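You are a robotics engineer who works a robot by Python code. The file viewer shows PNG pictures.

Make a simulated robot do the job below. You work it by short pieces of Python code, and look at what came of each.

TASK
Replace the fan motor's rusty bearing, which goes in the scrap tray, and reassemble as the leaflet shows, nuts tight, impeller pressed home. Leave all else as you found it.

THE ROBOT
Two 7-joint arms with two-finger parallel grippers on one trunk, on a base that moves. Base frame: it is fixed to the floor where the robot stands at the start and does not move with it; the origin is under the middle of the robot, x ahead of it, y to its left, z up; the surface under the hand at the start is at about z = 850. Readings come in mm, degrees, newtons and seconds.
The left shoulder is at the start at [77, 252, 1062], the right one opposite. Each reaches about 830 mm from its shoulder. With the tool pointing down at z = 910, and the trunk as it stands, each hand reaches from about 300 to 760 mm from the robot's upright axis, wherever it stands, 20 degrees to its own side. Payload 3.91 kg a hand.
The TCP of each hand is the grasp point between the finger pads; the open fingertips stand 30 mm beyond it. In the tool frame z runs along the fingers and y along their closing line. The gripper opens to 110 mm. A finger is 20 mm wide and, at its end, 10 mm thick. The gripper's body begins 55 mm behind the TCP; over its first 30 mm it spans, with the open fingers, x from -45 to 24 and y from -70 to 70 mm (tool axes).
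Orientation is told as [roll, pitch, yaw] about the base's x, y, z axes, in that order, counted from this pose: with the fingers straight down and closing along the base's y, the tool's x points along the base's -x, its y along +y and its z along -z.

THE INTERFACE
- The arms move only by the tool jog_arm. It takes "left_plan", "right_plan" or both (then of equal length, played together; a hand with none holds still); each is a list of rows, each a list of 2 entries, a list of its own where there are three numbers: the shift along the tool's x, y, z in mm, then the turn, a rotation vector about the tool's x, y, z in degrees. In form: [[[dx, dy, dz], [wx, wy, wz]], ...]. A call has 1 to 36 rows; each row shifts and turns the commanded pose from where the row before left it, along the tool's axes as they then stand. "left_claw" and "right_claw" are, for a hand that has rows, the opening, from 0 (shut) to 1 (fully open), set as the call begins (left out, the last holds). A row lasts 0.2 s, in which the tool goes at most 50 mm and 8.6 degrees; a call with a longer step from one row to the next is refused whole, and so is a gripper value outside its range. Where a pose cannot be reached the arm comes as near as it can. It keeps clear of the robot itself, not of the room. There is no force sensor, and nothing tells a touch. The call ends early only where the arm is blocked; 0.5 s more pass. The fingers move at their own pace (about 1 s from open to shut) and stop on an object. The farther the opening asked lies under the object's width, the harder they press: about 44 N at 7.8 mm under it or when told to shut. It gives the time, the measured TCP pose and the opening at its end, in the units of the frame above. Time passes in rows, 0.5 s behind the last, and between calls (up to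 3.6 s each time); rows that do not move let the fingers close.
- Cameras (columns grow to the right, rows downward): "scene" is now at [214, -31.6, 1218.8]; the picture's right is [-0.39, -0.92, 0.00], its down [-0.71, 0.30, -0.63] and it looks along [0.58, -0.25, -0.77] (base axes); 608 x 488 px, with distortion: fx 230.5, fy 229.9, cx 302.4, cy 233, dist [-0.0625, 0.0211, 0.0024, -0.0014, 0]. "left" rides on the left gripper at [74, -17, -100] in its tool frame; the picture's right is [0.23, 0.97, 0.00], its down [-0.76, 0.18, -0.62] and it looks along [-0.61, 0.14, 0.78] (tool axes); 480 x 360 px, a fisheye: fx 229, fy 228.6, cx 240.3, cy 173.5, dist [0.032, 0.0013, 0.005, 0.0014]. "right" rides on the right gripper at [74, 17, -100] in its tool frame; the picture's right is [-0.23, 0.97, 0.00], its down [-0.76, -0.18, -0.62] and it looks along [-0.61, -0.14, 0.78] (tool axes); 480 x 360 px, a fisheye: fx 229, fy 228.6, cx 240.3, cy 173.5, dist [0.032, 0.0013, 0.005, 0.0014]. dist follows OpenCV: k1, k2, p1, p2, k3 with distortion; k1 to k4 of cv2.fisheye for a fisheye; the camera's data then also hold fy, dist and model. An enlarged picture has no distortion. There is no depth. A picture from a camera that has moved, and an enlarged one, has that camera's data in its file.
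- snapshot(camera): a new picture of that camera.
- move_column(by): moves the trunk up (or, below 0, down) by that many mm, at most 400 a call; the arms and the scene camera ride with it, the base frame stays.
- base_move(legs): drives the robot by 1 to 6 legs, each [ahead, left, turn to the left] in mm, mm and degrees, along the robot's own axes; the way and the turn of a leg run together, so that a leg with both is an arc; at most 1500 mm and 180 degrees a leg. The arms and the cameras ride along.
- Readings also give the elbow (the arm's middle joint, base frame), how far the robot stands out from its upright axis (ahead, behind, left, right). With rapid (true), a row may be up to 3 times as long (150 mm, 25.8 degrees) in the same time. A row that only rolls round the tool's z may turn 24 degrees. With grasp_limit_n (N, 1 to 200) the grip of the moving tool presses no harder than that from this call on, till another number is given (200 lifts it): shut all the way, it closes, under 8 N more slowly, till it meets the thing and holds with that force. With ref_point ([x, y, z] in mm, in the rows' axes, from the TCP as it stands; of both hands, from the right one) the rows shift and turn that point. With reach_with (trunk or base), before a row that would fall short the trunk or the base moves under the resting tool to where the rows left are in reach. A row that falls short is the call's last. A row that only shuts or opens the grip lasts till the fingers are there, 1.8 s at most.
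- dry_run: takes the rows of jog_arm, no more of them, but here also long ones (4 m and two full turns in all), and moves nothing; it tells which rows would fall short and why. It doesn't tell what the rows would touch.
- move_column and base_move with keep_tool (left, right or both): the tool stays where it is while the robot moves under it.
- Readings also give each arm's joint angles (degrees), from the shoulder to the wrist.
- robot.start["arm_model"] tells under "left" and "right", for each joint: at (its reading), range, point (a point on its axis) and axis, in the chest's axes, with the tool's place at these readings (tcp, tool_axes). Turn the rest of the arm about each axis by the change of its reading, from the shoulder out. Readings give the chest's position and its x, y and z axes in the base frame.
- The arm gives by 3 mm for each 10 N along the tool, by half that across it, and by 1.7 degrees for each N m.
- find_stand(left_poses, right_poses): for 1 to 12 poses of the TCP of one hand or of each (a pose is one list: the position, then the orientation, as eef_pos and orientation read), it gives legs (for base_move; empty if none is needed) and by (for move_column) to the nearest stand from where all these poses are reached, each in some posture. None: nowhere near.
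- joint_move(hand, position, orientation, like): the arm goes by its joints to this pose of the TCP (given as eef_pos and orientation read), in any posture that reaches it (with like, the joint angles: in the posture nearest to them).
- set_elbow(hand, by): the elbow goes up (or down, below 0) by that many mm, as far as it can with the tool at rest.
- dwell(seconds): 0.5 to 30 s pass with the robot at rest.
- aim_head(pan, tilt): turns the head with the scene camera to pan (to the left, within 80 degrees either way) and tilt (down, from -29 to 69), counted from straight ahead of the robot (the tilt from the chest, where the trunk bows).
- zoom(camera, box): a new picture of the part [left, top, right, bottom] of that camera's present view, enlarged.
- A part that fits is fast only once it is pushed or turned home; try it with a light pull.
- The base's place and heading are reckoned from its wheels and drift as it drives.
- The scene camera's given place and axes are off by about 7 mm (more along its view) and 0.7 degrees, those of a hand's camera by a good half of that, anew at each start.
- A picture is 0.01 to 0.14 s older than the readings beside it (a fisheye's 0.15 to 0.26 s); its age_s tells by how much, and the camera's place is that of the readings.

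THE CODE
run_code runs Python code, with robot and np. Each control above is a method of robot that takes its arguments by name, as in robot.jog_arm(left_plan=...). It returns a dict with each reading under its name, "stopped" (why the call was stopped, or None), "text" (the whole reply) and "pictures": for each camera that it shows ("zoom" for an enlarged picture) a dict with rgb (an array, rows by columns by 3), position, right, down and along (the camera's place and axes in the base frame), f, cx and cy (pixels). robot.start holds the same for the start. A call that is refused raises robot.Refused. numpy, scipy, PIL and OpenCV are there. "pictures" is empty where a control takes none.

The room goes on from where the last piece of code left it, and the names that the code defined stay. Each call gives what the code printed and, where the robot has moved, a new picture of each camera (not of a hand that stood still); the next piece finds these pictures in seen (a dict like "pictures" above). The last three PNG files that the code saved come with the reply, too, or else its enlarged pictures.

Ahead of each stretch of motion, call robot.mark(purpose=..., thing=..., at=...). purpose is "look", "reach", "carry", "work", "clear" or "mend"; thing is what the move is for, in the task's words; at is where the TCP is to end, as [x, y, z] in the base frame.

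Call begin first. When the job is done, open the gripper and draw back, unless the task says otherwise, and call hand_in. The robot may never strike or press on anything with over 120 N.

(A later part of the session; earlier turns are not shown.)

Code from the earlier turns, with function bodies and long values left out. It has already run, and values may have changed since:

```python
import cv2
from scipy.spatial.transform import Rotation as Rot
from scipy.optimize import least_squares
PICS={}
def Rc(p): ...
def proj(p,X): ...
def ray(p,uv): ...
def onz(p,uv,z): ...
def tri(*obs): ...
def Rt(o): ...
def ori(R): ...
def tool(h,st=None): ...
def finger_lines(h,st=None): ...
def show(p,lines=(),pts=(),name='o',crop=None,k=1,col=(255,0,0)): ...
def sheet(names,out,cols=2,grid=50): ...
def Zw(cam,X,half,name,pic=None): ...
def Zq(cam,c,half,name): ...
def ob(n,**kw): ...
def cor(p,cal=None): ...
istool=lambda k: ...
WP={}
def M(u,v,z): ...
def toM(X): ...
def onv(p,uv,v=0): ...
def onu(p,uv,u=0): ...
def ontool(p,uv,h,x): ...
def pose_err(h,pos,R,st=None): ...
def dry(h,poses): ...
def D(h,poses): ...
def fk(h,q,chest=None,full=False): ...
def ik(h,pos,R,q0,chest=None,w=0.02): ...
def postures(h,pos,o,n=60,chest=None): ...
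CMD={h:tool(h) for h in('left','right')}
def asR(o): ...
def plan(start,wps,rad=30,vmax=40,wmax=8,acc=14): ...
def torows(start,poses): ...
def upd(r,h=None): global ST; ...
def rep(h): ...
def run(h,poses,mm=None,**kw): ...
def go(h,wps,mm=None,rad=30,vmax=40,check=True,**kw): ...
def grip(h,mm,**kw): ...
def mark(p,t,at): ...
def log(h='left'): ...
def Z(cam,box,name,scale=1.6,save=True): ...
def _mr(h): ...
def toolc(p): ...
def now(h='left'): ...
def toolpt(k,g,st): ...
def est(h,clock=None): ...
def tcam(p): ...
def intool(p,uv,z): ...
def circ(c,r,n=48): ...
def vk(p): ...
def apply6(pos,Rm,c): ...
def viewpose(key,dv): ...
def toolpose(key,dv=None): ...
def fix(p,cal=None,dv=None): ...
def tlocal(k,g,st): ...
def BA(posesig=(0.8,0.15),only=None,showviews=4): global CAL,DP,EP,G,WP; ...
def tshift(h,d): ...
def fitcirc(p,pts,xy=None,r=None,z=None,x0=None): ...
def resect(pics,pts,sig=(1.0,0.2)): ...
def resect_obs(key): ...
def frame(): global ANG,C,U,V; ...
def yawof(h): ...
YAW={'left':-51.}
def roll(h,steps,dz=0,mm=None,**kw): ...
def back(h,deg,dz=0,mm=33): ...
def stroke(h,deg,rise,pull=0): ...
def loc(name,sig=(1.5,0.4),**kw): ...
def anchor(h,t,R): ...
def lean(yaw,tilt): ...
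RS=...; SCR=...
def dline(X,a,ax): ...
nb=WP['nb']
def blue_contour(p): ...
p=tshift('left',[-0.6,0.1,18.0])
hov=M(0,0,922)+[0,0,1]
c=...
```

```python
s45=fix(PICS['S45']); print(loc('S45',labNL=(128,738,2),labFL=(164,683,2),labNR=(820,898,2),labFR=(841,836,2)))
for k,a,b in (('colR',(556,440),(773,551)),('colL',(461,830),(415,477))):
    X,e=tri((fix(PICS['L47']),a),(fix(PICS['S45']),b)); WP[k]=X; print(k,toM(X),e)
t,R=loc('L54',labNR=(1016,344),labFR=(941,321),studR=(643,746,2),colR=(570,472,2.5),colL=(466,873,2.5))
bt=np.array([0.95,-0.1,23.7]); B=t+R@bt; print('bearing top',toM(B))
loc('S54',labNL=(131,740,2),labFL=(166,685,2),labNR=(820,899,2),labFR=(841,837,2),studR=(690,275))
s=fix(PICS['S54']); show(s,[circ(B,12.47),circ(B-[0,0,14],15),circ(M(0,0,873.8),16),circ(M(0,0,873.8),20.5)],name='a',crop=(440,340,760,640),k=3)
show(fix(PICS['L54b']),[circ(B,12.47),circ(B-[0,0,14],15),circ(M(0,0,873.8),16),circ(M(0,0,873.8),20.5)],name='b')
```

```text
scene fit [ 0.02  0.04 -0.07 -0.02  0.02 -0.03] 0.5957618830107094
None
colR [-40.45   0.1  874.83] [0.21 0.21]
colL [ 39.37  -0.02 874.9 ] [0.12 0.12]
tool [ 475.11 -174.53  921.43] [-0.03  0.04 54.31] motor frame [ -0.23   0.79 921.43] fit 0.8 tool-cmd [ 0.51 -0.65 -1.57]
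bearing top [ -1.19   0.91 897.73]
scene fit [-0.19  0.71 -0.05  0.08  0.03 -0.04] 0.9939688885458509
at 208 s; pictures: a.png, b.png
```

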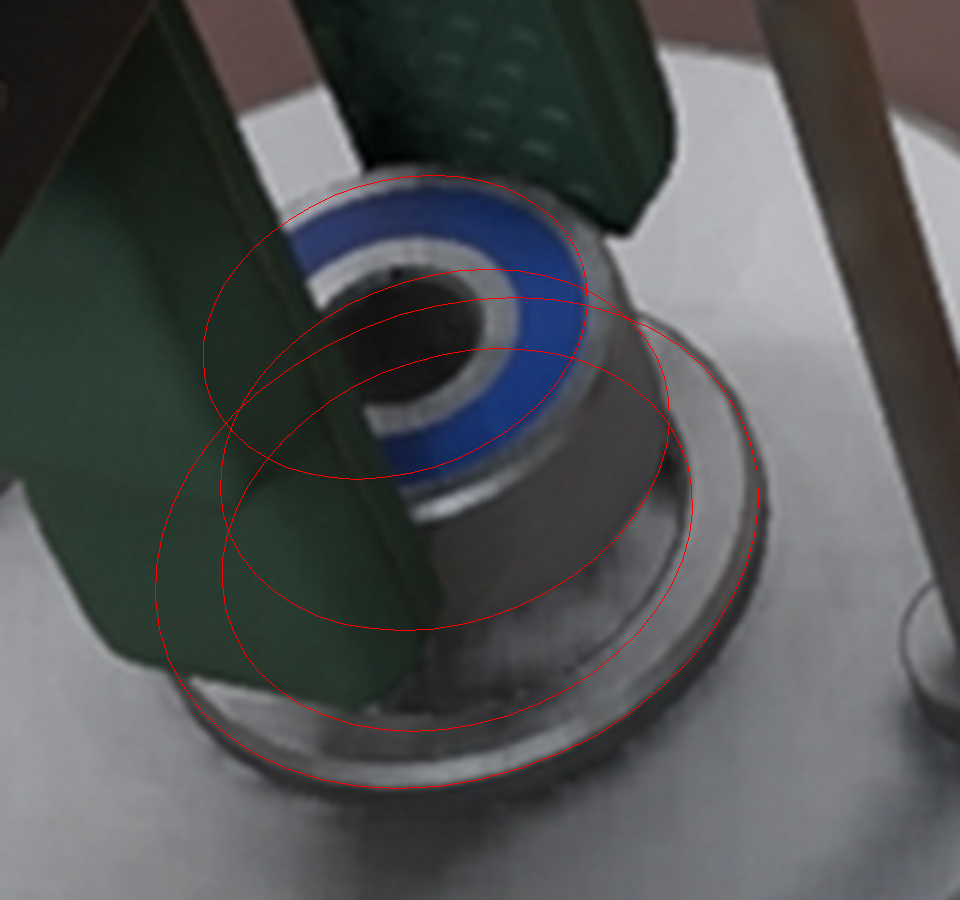

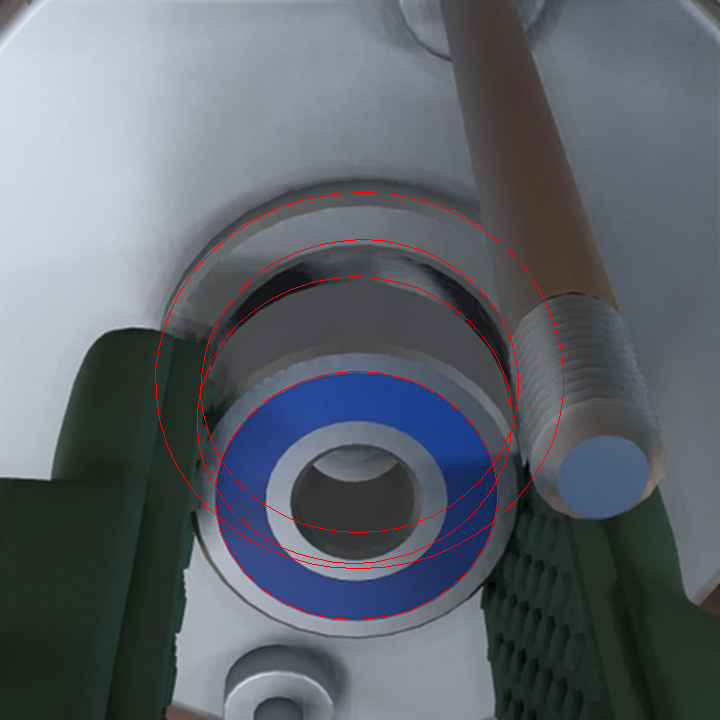

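```python
anchor('left',t,R)
p1=t+1.15*U-0.75*V; p2=p1.copy(); p2[2]=884.74+23.7-2.0
mark('carry','new bearing',p2)
go('left',[(p1-[0,0,3],ANG),(p2,ANG)],vmax=3,rad=0); YAW['left']=ANG
Z('left',[140,0,350,210],'L55',scale=2.2);Z('scene',[175,195,290,305],'S55',scale=2)
```

```text
left t=209.3 [ 475.5 -173.4  908.8] [-0.1  0.1 54.2] open 28.6 meas-cmd [ 0.33 -0.24  2.36] [-0.14 -0.02 -0.03] q [130.  13. -93.  96. -82.  88. -44.]
at 209 s; pictures: scene, left, L55.png, S55.png
```

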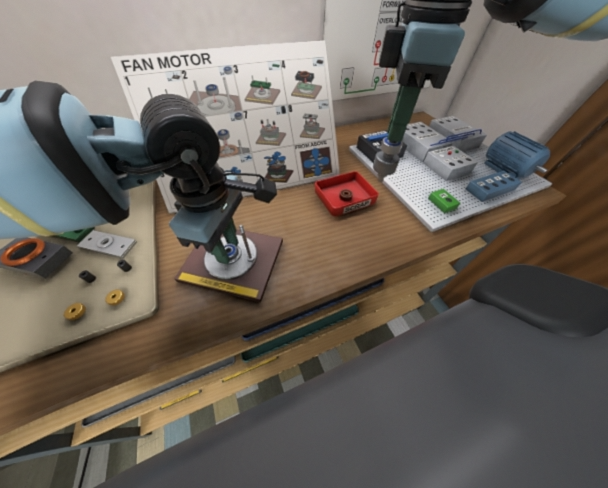

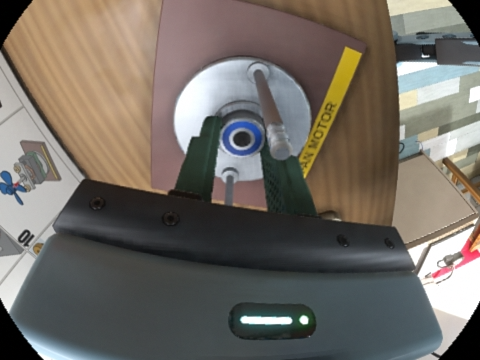

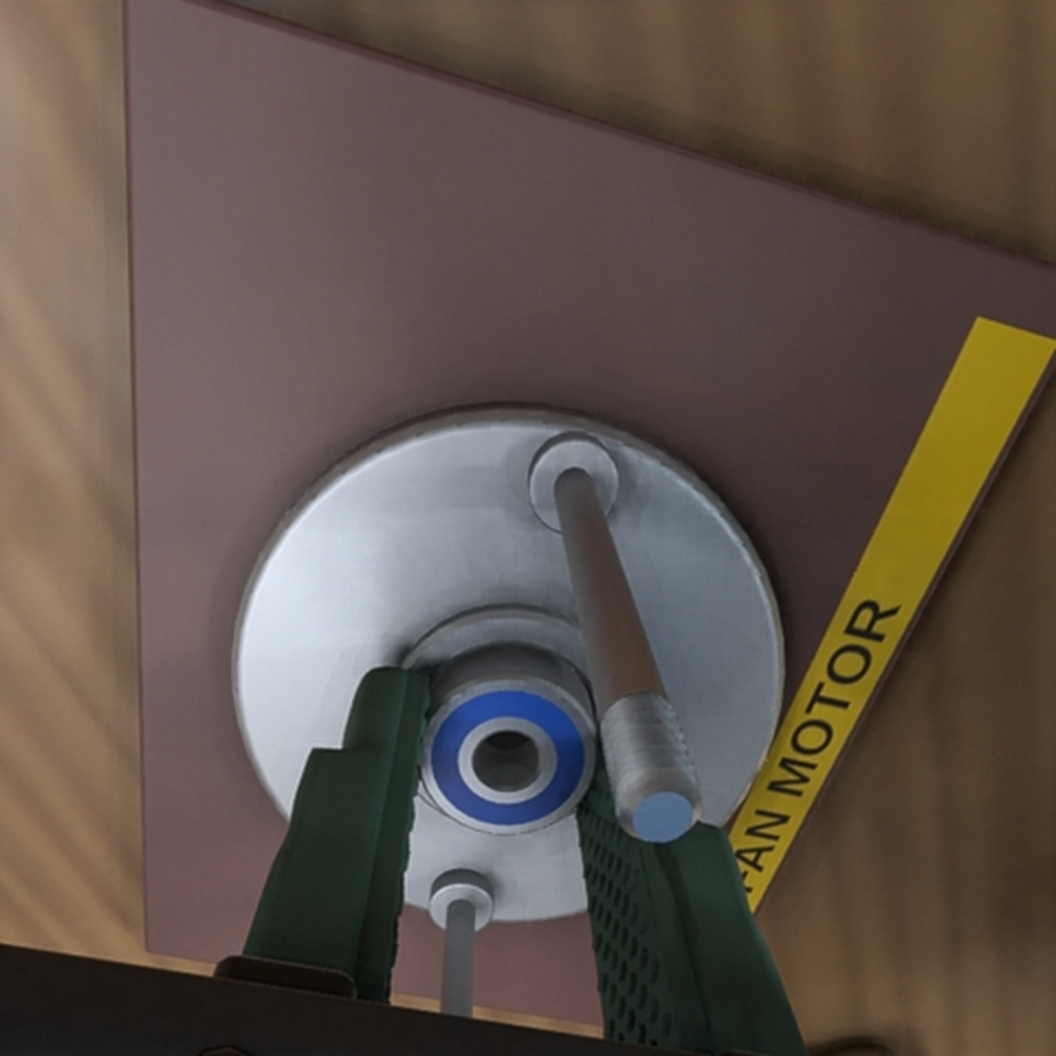

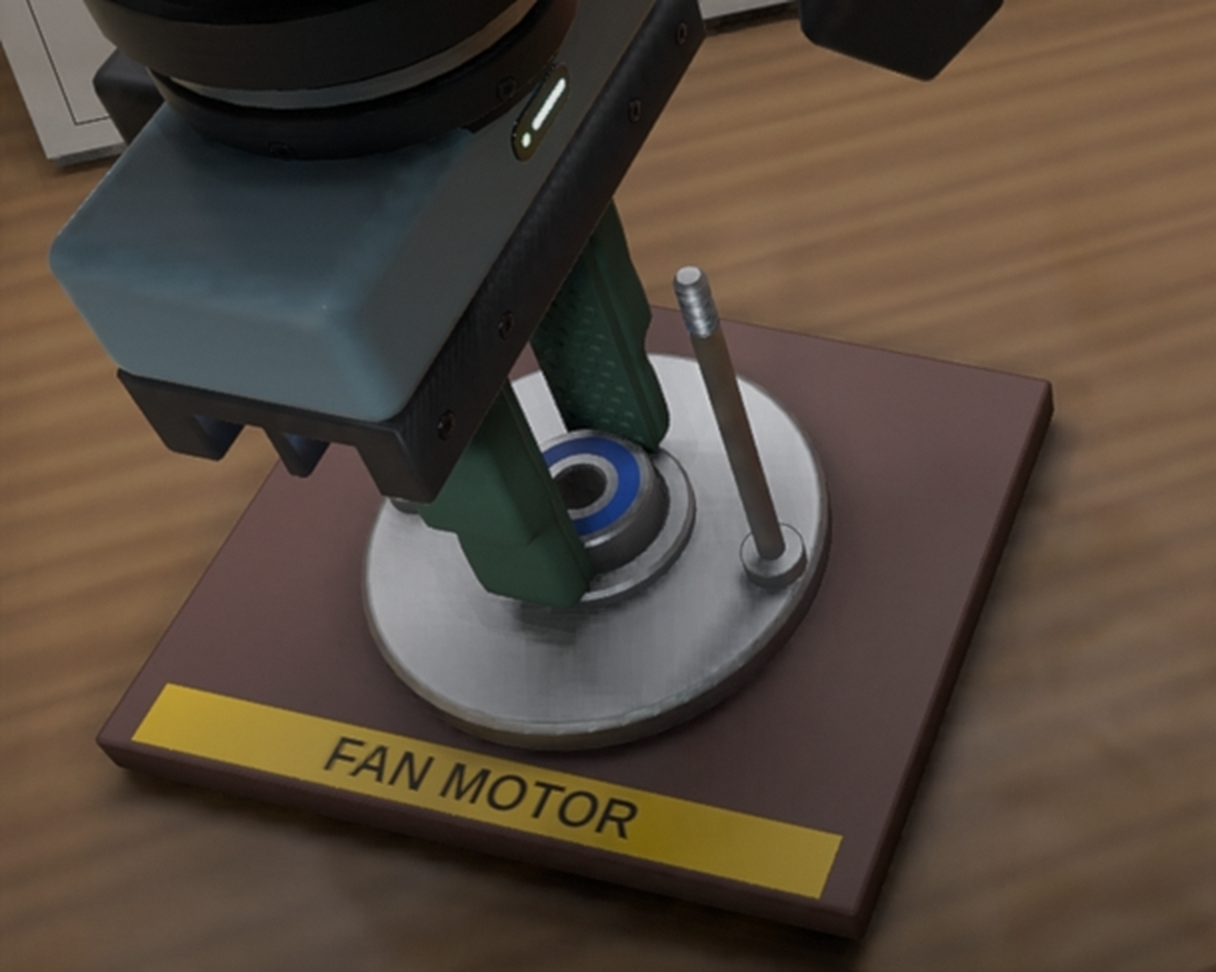

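```python
t,R=loc('L55',labFR=(978,317),studR=(664,816,2),colR=(573,483,2.5),colL=(461,905,2.5))
print('bearing top',toM(t+R@bt))
loc('S55',labNL=(131,740,2),labFL=(166,685,2),labNR=(820,898,2),labFR=(841,836,2),studR=(690,274))
B=M(0,0,884.74)
show(fix(PICS['S55']),[circ(B,12.47),circ(B,8.2),circ(B,5.3)],name='a',crop=(440,380,740,640),k=3)
show(fix(PICS['S45']),[circ(B,12.47),circ(B,8.2),circ(B,5.3)],name='b',crop=(440,380,740,640),k=3)
```

```text
tool [ 475.32 -172.72  908.42] [-0.07  0.16 54.3 ] motor frame [  1.37  -0.09 908.42] fit 0.2 tool-cmd [0.15 0.44 1.98]
bearing top [  0.35   0.04 884.72]
scene fit [-0.49  0.89  0.19  0.11  0.06  0.  ] 0.986930774942266
at 209 s; pictures: a.png, b.png
```

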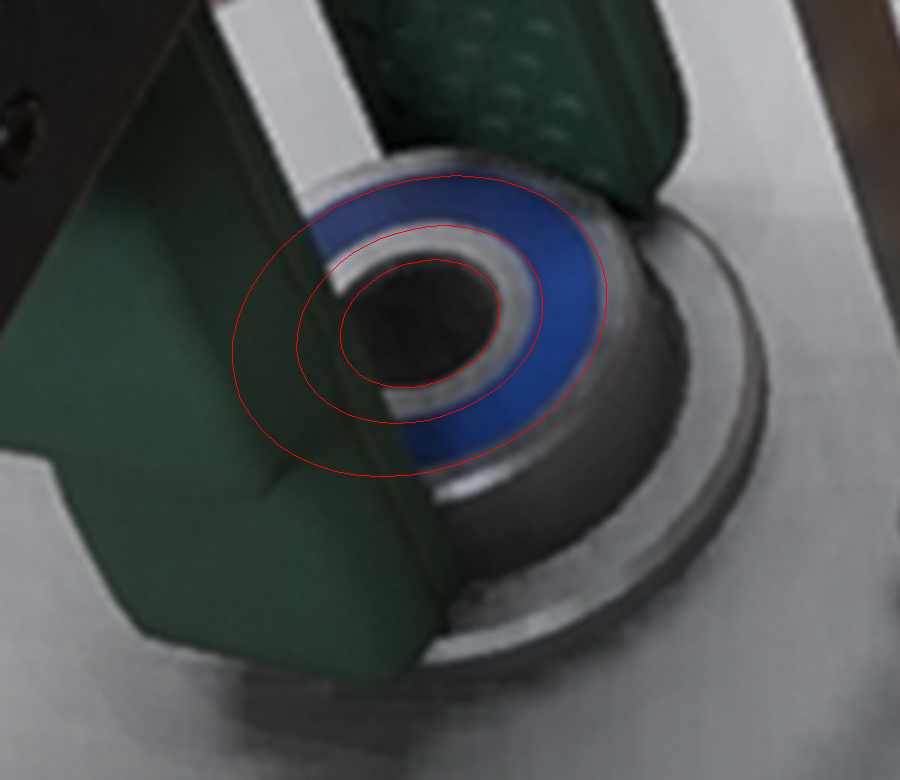

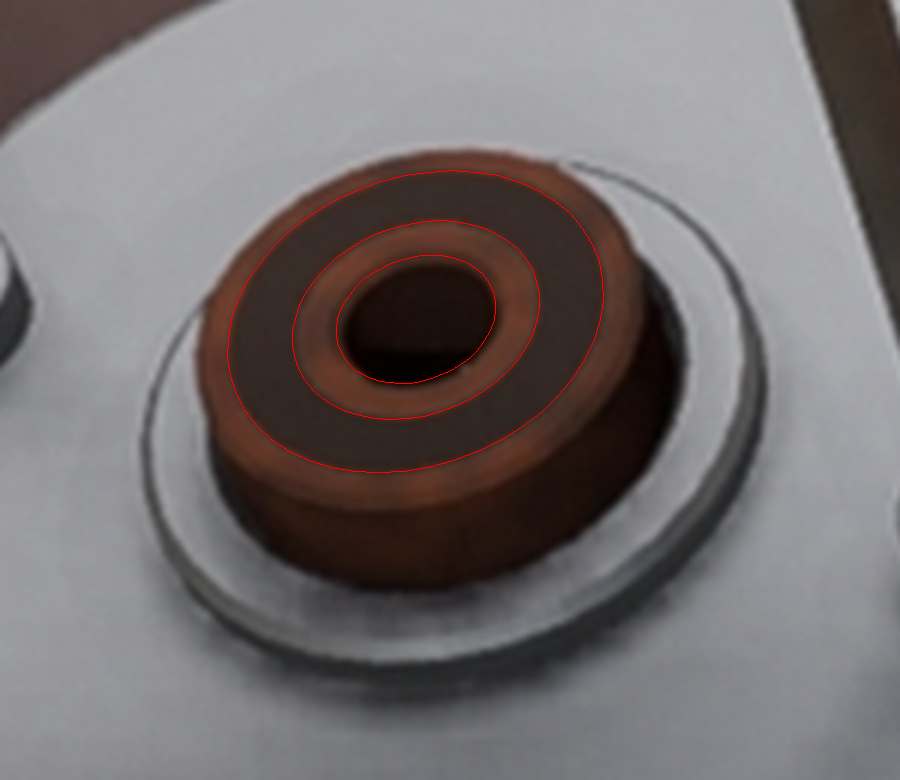

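```python
mark('clear','new bearing',t)
run('left',[(CMD['left'][0]+[0,0,2],CMD['left'][1])]*2,mm=44)
Z('left',[140,0,350,210],'L56',scale=2.2,save=False)
hov=np.array([684,142.5,885+24])
mark('reach','green board',hov)
p0=CMD['left'][0]
go('left',[([*p0[:2],1022],ANG),([*hov[:2],1005],ANG),(hov,ANG,25)],rad=[22,55],mm=54)
Z('left',[160,20,330,200],'L57',scale=2.2);Z('scene',[175,195,290,305],'S57',scale=2)
```

```text
left t=210.0 [ 476.2 -174.2  908.2] [-0.1  0.1 54.2] open 43.3 meas-cmd [ 1.03 -1.04 -0.24] [-0.14 -0.02 -0.03] q [130.  13. -93.  96. -82.  88. -44.]
left t=214.0 [686.1 142.3 908. ] [ 0.   0.1 54.2] open 53.3 meas-cmd [ 2.1 -0.2 -1. ] [-0.08  0.06 -0.03] q [ 126.   28.  -91.   46.  -88.   93. -108.]
at 214 s; pictures: scene, left, L57.png, S57.png
```

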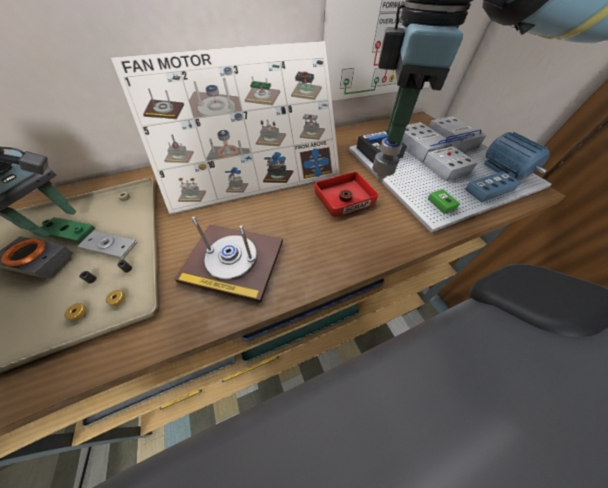

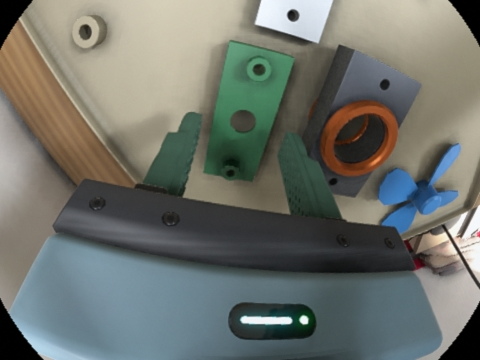

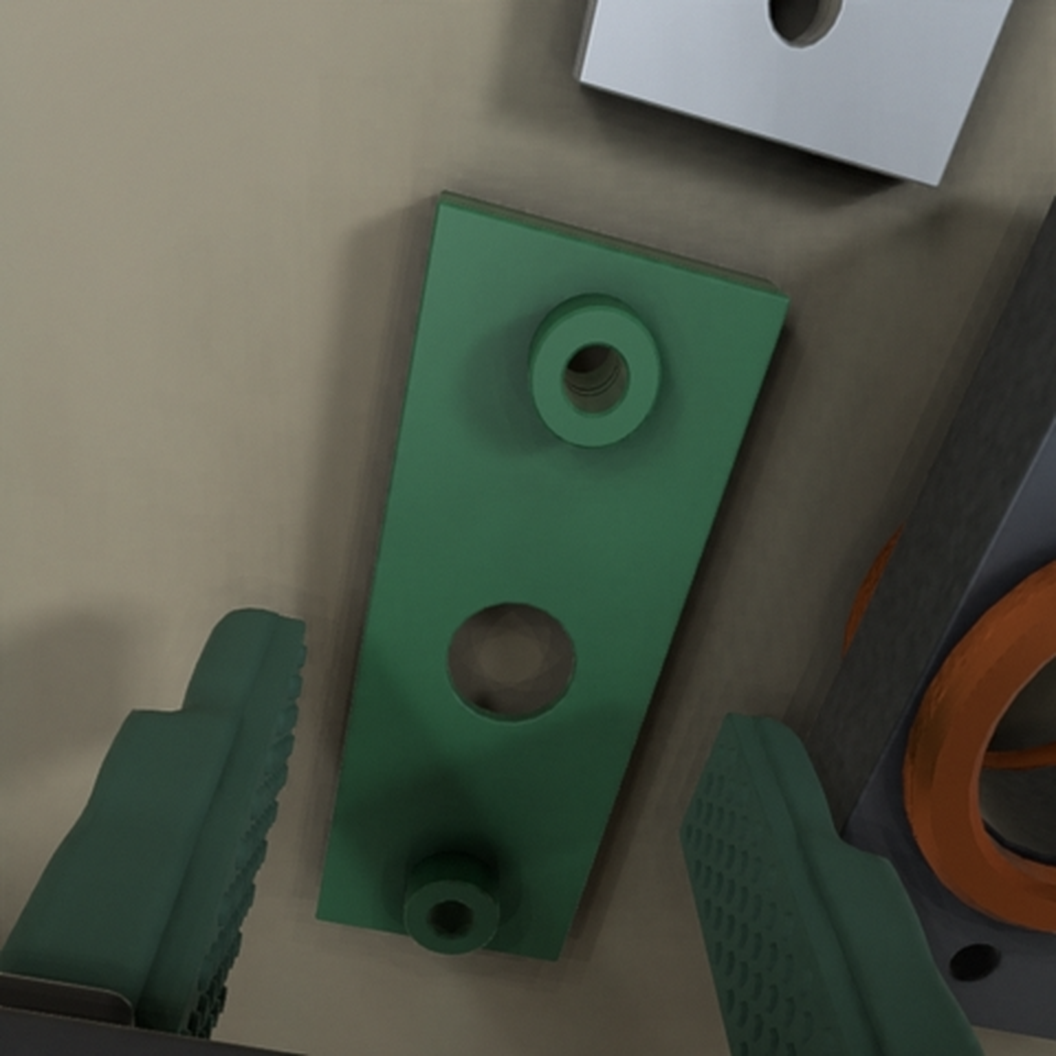

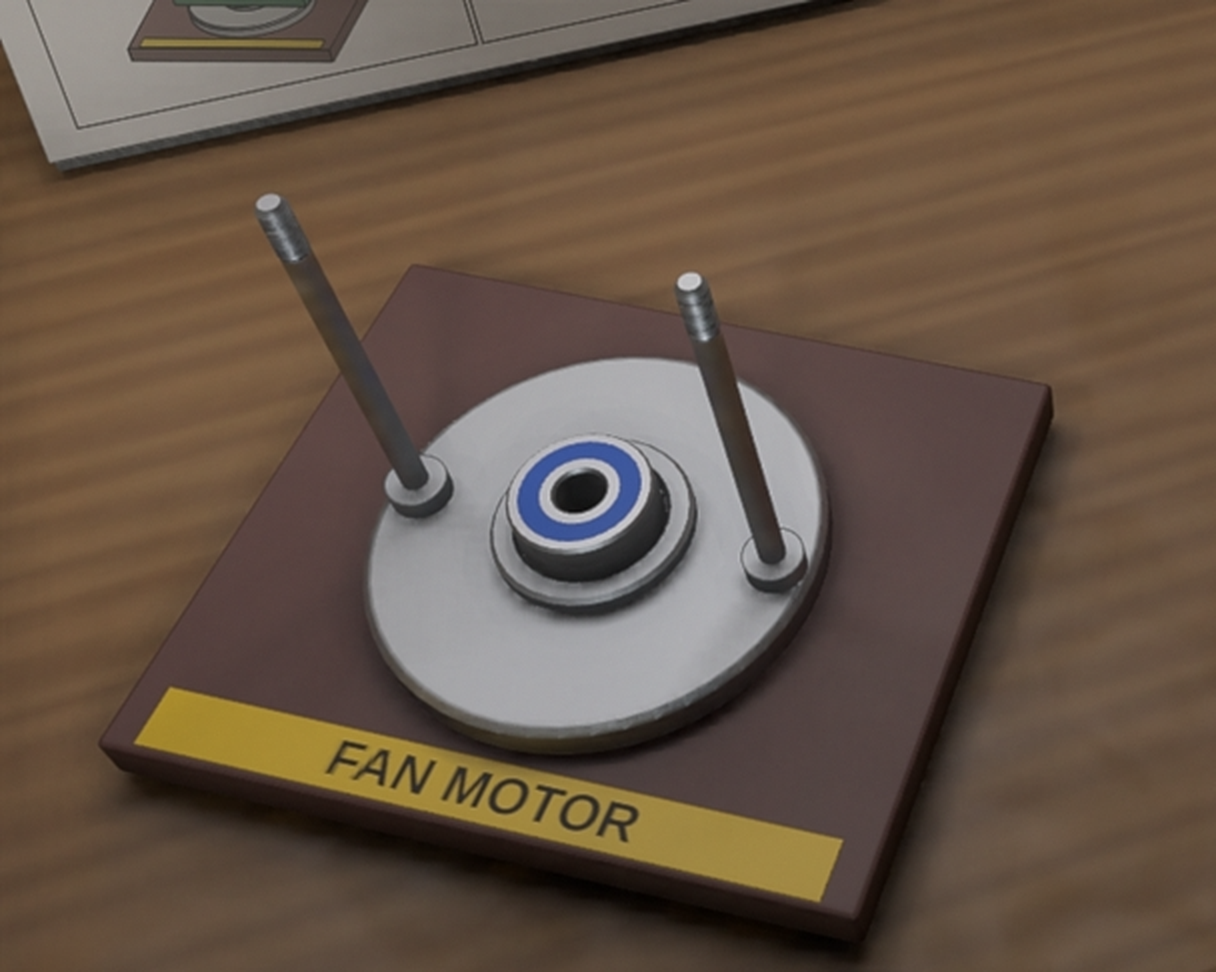

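```python
def partfit(name,model,uvs,full=False):
    q=tcam(PICS[name]); model=np.array(model,float); uvs=np.array(uvs,float)
    def T(x): return Rot.from_rotvec(np.radians([x[4],x[5],x[3]] if full else [0,0,x[3]])).as_matrix()
    f=lambda x:(proj(q,model@T(x).T+x[:3])-uvs).ravel()
    s=least_squares(f,[0,0,30,0]+([0,0] if full else [])); print(name,'part in tool',s.x,'res %.1f'%np.abs(s.fun).max()); return s.x
GM=[[51.85,-20.9,0],[51.85,20.9,0],[-51.85,-20.9,0],[-51.85,20.9,0],[0,0,0],[40,0,-10.7],[-40,0,-10.7]]
g0=partfit('L45',GM,[(402,332),(693,409),(310,888),(501,917),(463,694),(531,477),(415,889)])
g1=partfit('L57',GM,[(438,203),(791,299),(316,917),(557,961),(512,661),(596,378),(451,917)])
```

```text
L45 part in tool [ 1.79 -0.1  21.71 -0.08] res 6.1
L57 part in tool [ 2.9   0.31 46.23  0.11] res 5.3
at 214 s; pictures: none, as the robot has not moved
```

```python
u45=[(402,332),(693,409),(310,888),(501,917),(463,694),(531,477),(415,889)]; u57=[(438,203),(791,299),(316,917),(557,961),(512,661),(596,378),(451,917)]
for h in (7,8,9,10):
    GM[5][2]=GM[6][2]=-h; print(h); g0=partfit('L45',GM,u45); g1=partfit('L57',GM,u57)
t,R=loc('L44',labFR=(890,280),studR=(607,739,2),rust=(463,685,2))
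print('motor centre in tool at the first grip',R.T@(M(0,0,887.15)-t))
```

```text
7
L45 part in tool [ 1.74 -0.08 20.61 -0.08] res 3.0
L57 part in tool [ 2.84  0.33 45.17  0.11] res 4.8
8
L45 part in tool [ 1.76 -0.09 20.89 -0.08] res 2.1
L57 part in tool [ 2.86  0.33 45.45  0.11] res 2.5
9
L45 part in tool [ 1.77 -0.09 21.19 -0.08] res 3.1
L57 part in tool [ 2.88  0.32 45.73  0.11] res 2.0
10
L45 part in tool [ 1.78 -0.1  21.49 -0.08] res 4.4
L57 part in tool [ 2.89  0.32 46.02  0.11] res 3.4
tool [ 475.73 -172.34  908.78] [ 0.18 -0.18 54.1 ] motor frame [  1.92   0.01 908.78] fit 0.5 tool-cmd [-208.27 -314.84   -0.22]
motor centre in tool at the first grip [ 1.99 -0.06 21.63]
at 214 s; pictures: none, as the robot has not moved
```

```python
GM[5][2]=GM[6][2]=-8.4
p=tshift('left',[2.2,0.3,23.8])
mark('reach','green board',p)
go('left',[(p,ANG)],vmax=10)
grip('left',0)
hov=M(0,0,961.2+31.4+5)
mark('carry','green board',hov)
go('left',[(p+[0,0,45],ANG),([*p[:2],1012],ANG),(hov+[0,0,18],ANG),(hov,ANG,8)],rad=[0,50,12])
Z('left',[140,0,350,210],'L58',scale=2.2);Z('scene',[165,175,290,305],'S58',scale=2)
```

```text
left t=215.1 [681.8 141.5 885.3] [ 0.   0.1 54.2] open 53.3 meas-cmd [-0.67  0.61  0.1 ] [-0.08  0.06 -0.03] q [ 124.   29.  -91.   48.  -88.   91. -107.]
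left t=216.0 [682.1 141.5 885.1] [-0.1  0.1 54.2] open 41.4 meas-cmd [-0.37  0.61 -0.1 ] [-0.14 -0.02 -0.03] q [ 124.   29.  -91.   48.  -88.   91. -107.]
left t=219.9 [ 473.6 -174.2  997.1] [-0.1  0.1 54.2] open 41.4 meas-cmd [-1.   -0.32 -0.5 ] [-0.14 -0.02 -0.03] q [137.  13. -87.  92. -75.  96. -45.]
at 220 s; pictures: scene, left, L58.png, S58.png
```

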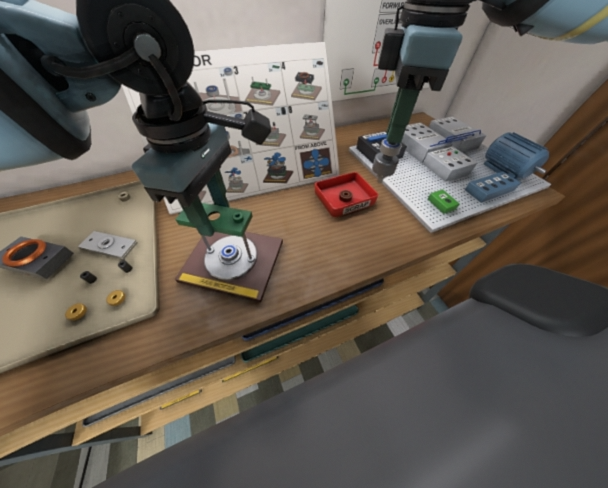

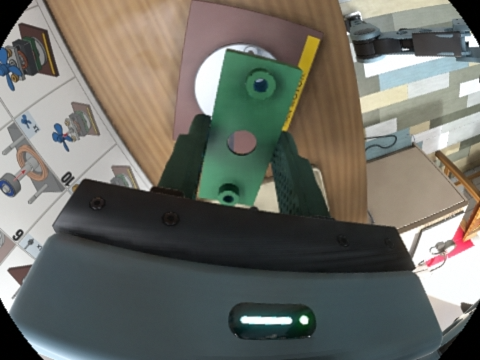

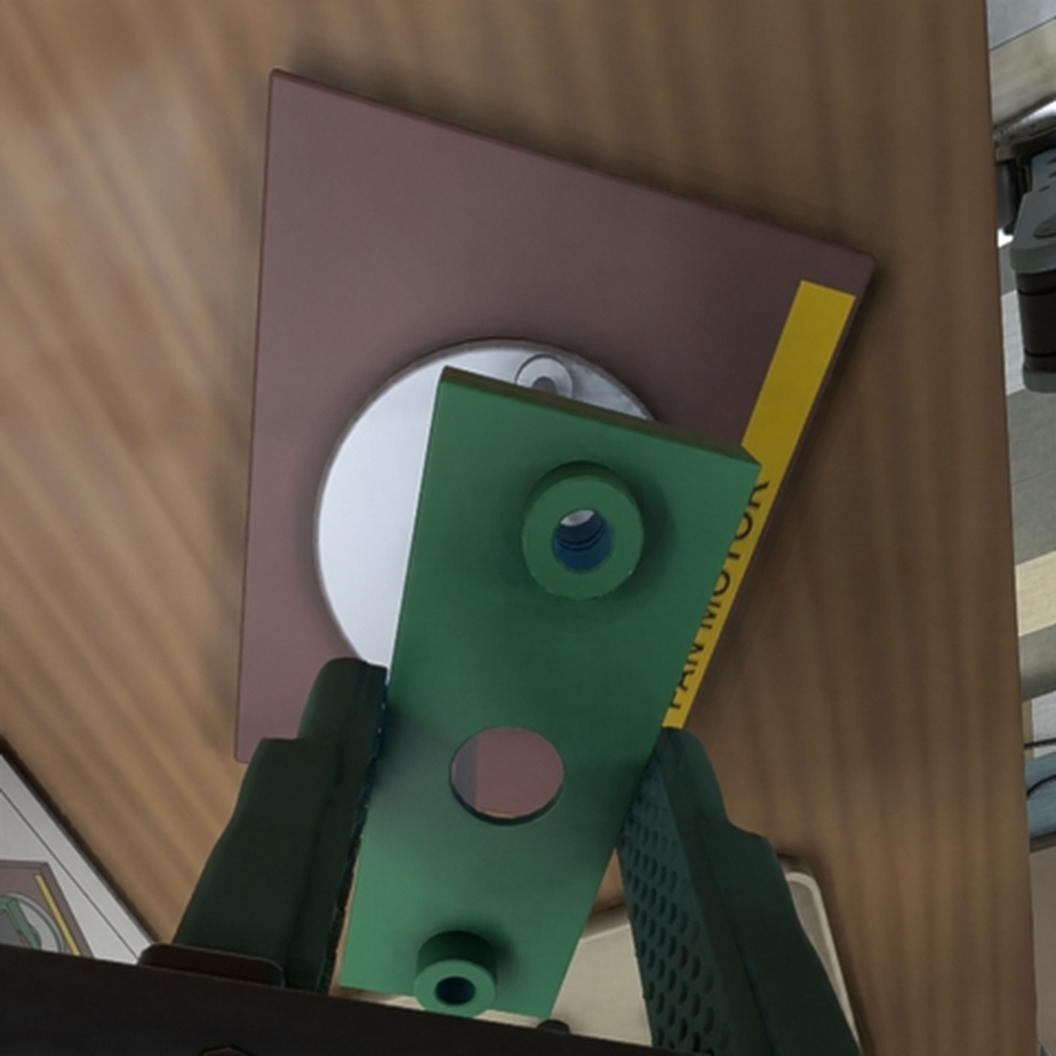

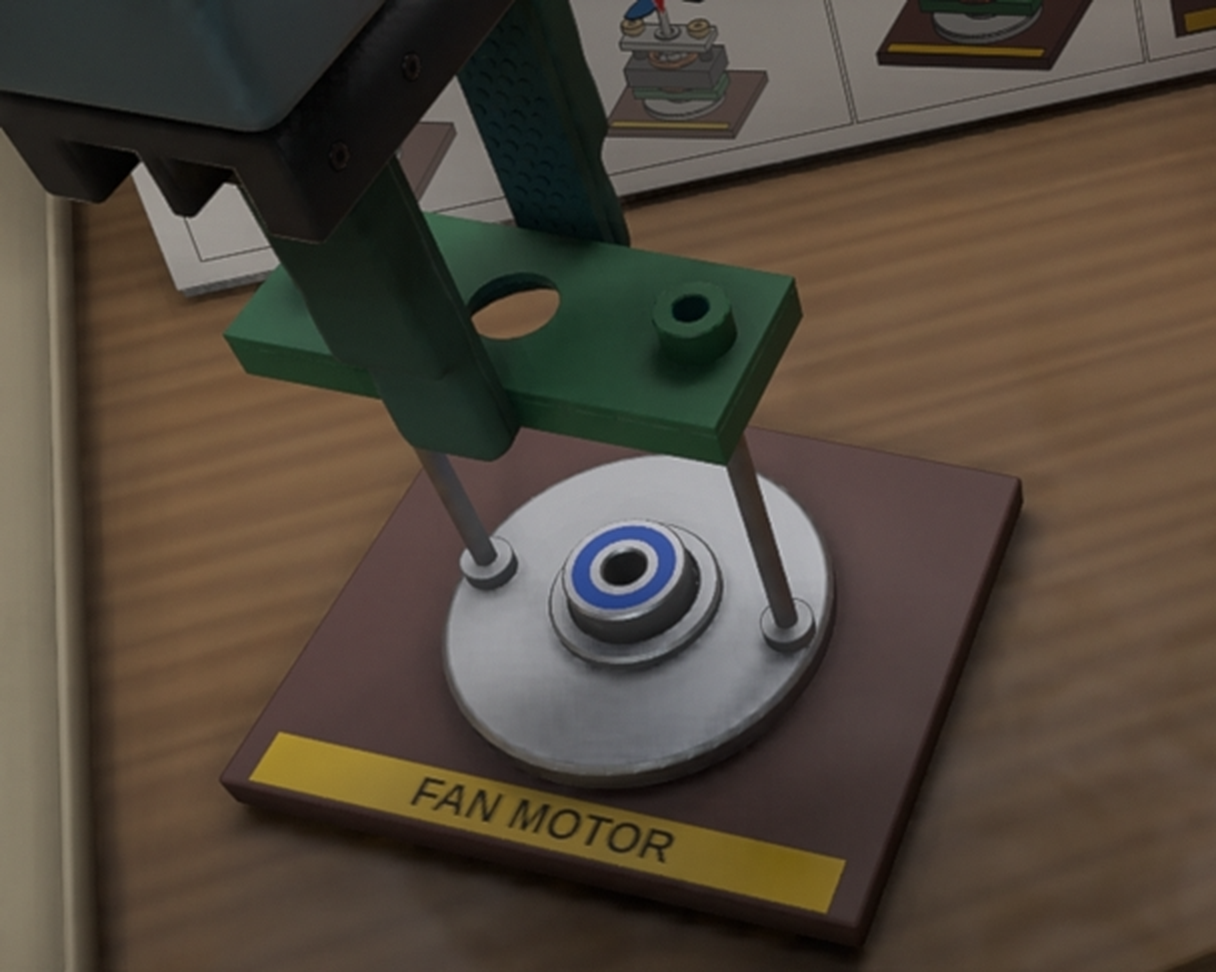

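```python
for n,uv in (('L39',(247,60)),('L43',(197,28)),('L27',(267,74))): print(toM(onz(fix(PICS[n]),uv,862.8)))
WP['bBR']=np.mean([onz(fix(PICS[n]),uv,862.8) for n,uv in (('L39',(247,60)),('L43',(197,28)),('L27',(267,74)))],axis=0)
def joint(hn,hl,hp,sn,sl,sp,model,stool={},part0=None):
    """hn/sn: hand and scene picture; hl/sl: landmarks {name:uv}; hp/sp: {model index:uv}"""
    hk,sk=vk(PICS[hn]),vk(PICS[sn]); fix(PICS[hn]); fix(PICS[sn]); model=np.array(model,float)
    def f(x):
        h=fix(PICS[hn],dv=x[:6]); s=fix(PICS[sn],dv=x[6:12]); t,R=toolpose(hk,x[:6]); r=[]
        W=t+(model@Rot.from_euler('z',x[15],degrees=True).as_matrix().T+x[12:15])@R.T
        for k,uv in hl.items(): r+=list((proj(h,WP[k])-uv[:2])/(uv[2] if len(uv)>2 else 1.5))
        for k,uv in sl.items(): r+=list((proj(s,WP[k])-uv[:2])/(uv[2] if len(uv)>2 else 1.5))
        for i,uv in hp.items(): r+=list((proj(h,W[i])-uv[:2])/2)
        for i,uv in sp.items(): r+=list((proj(s,W[i])-uv[:2])/2)
        for k,uv in stool.items(): r+=list((proj(s,t+R@tlocal(k,G,PICS[sn]['st'])[1])-uv)/2)
        pr=(x[12:16]-part0[0])/part0[1] if part0 is not None else x[12:16]*0
        return np.r_[r,x[:12]/([1.2]*3+[.15]*3+[1]*3+[.15]*3),pr]
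    s=least_squares(f,np.r_[np.zeros(12),0,0,20,0]); x=s.x; DP[hk]=x[:6]; DP[sk]=x[6:12]; t,R=toolpose(hk)
    P=t+R@x[12:15]; yaw=ori(R)[2]-x[15]
    print('hand',toM(t),ori(R),'| part in tool',x[12:16],'| part at',toM(P),'yaw off %.2f'%((yaw-ANG+90)%180-90),'fit %.1f'%np.abs(s.fun).max())
    return t,R,P,yaw
t,R,P,yaw=joint('L58',dict(labNR=(855,295),labFR=(803,281),bBR=(271,74,2)),{0:(441,378),1:(760,465),2:(341,987),3:(551,1017),4:(507,775),5:(583,541),6:(455,990)},
 'S58',dict(labNL=(248,780),labFL=(279,734),labNR=(828,913),labFR=(846,861),colL=(487,559,2.5),colR=(787,621,2.5)),{0:(795,278),1:(719,432),3:(224,334),5:(689,308)},GM,dict(Ls_pb=(339,155),Ls_pa=(411,67)))
```

```text
[-79.13  65.41 862.8 ]
[-79.29  65.77 862.8 ]
[-78.86  65.23 862.8 ]
hand [  0.39  -0.17 996.78] [-0.08  0.06 54.17] | part in tool [ 0.42 -0.02 19.67 -0.04] | part at [ -0.05  -0.13 977.11] yaw off -0.02 fit 2.0
at 220 s; pictures: none, as the robot has not moved
```

```python
partfit('L58',GM,[(441,378),(760,465),(341,987),(551,1017),(507,775),(583,541),(455,990)])
anchor('left',t,R)
p1=t+[0,0,-20]+0.05*U+0.1*V
mark('carry','green board',M(0.4,0,908))
go('left',[(p1,ANG)],vmax=4); YAW['left']=ANG
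Z('left',[140,0,350,210],'L59',scale=2.2);Z('scene',[165,175,290,305],'S59',scale=2)
```

```text
L58 part in tool [ 0.36  0.03 19.72 -0.08] res 3.0
left t=221.6 [ 476.  -174.8  976.2] [-0.1  0.1 54.2] open 41.4 meas-cmd [ 1.21 -1.31 -0.58] [-0.14 -0.02 -0.03] q [135.  13. -88.  94. -77.  94. -44.]
at 222 s; pictures: scene, left, L59.png, S59.png
```

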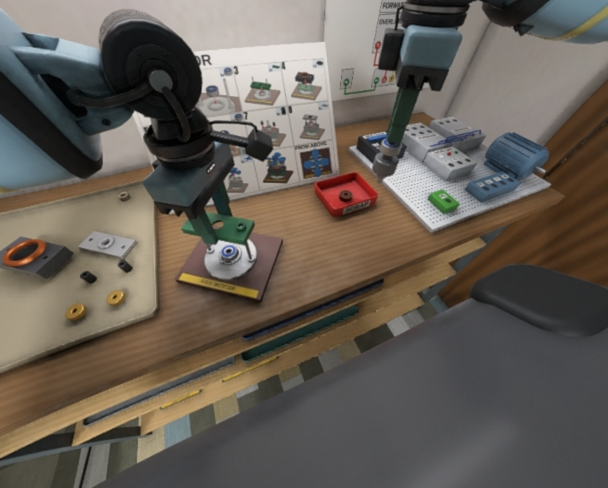

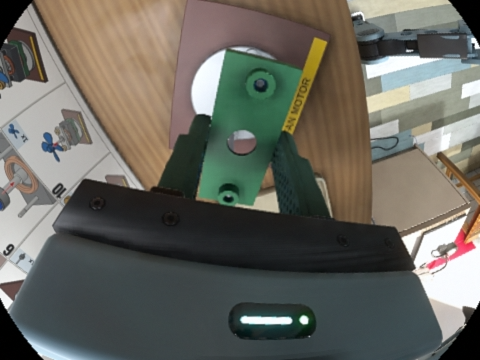

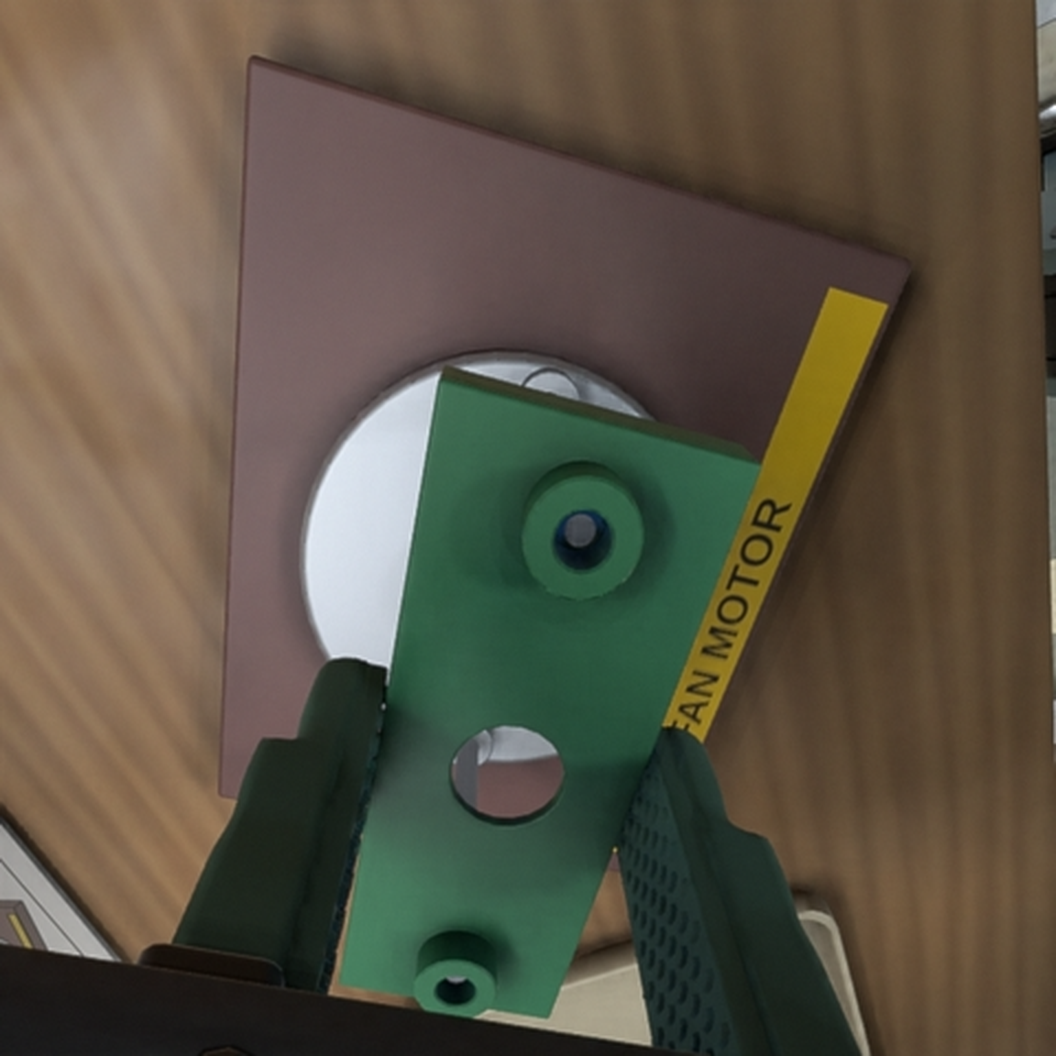

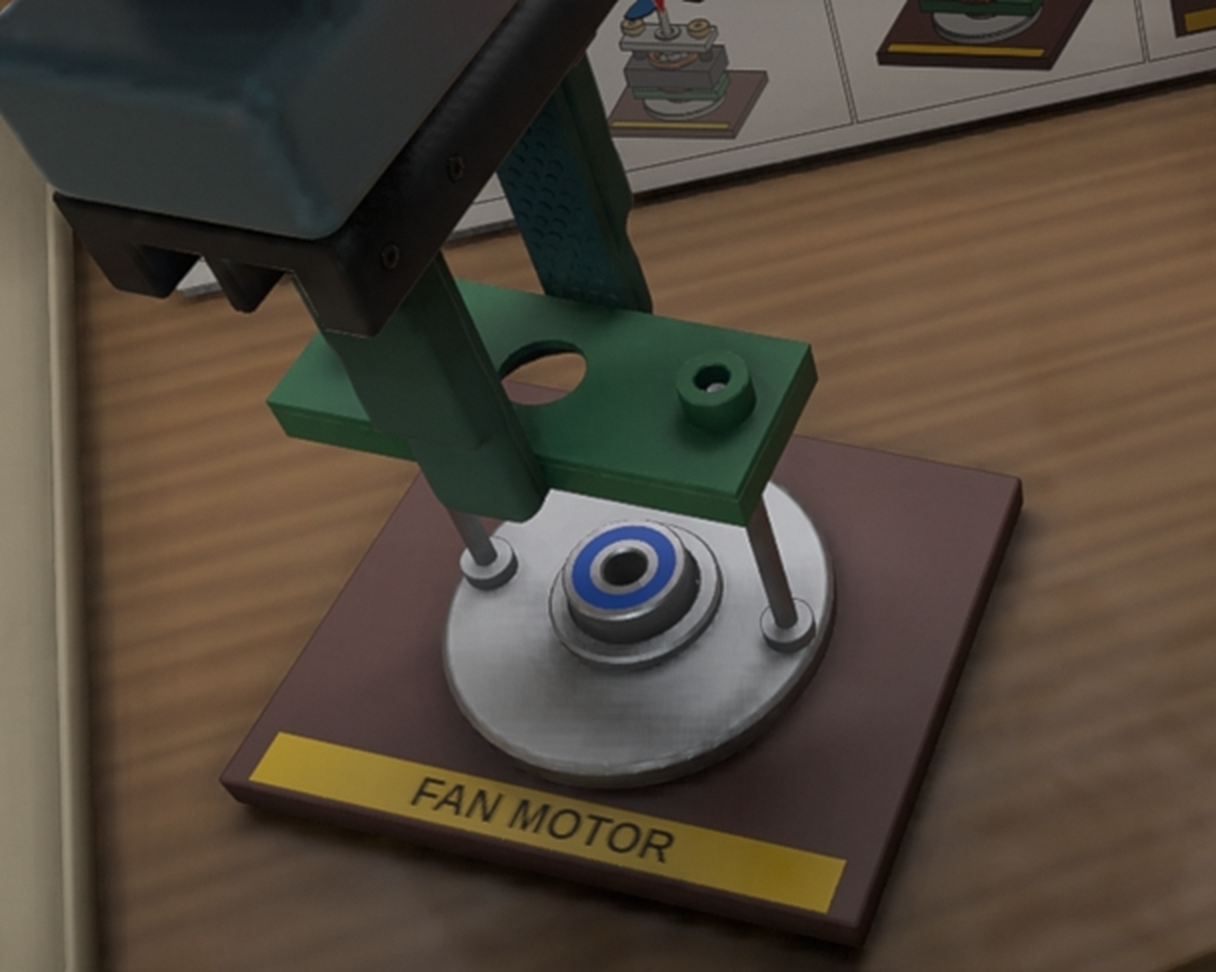

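```python
p=CMD['left'][0].copy(); p[2]=907.3
go('left',[(p+[0,0,14],ANG,14),(p,ANG,4)],rad=0)
Z('left',[140,0,350,210],'L60',scale=2);Z('scene',[165,175,290,305],'S60',scale=2)
```

```text
left t=223.7 [ 474.  -174.4  908. ] [-0.1  0.1 54.3] open 41.4 meas-cmd [-0.79 -0.91  0.7 ] [-0.14 -0.02  0.07] q [129.  13. -92.  96. -83.  89. -43.]
at 224 s; pictures: scene, left, L60.png, S60.png
```

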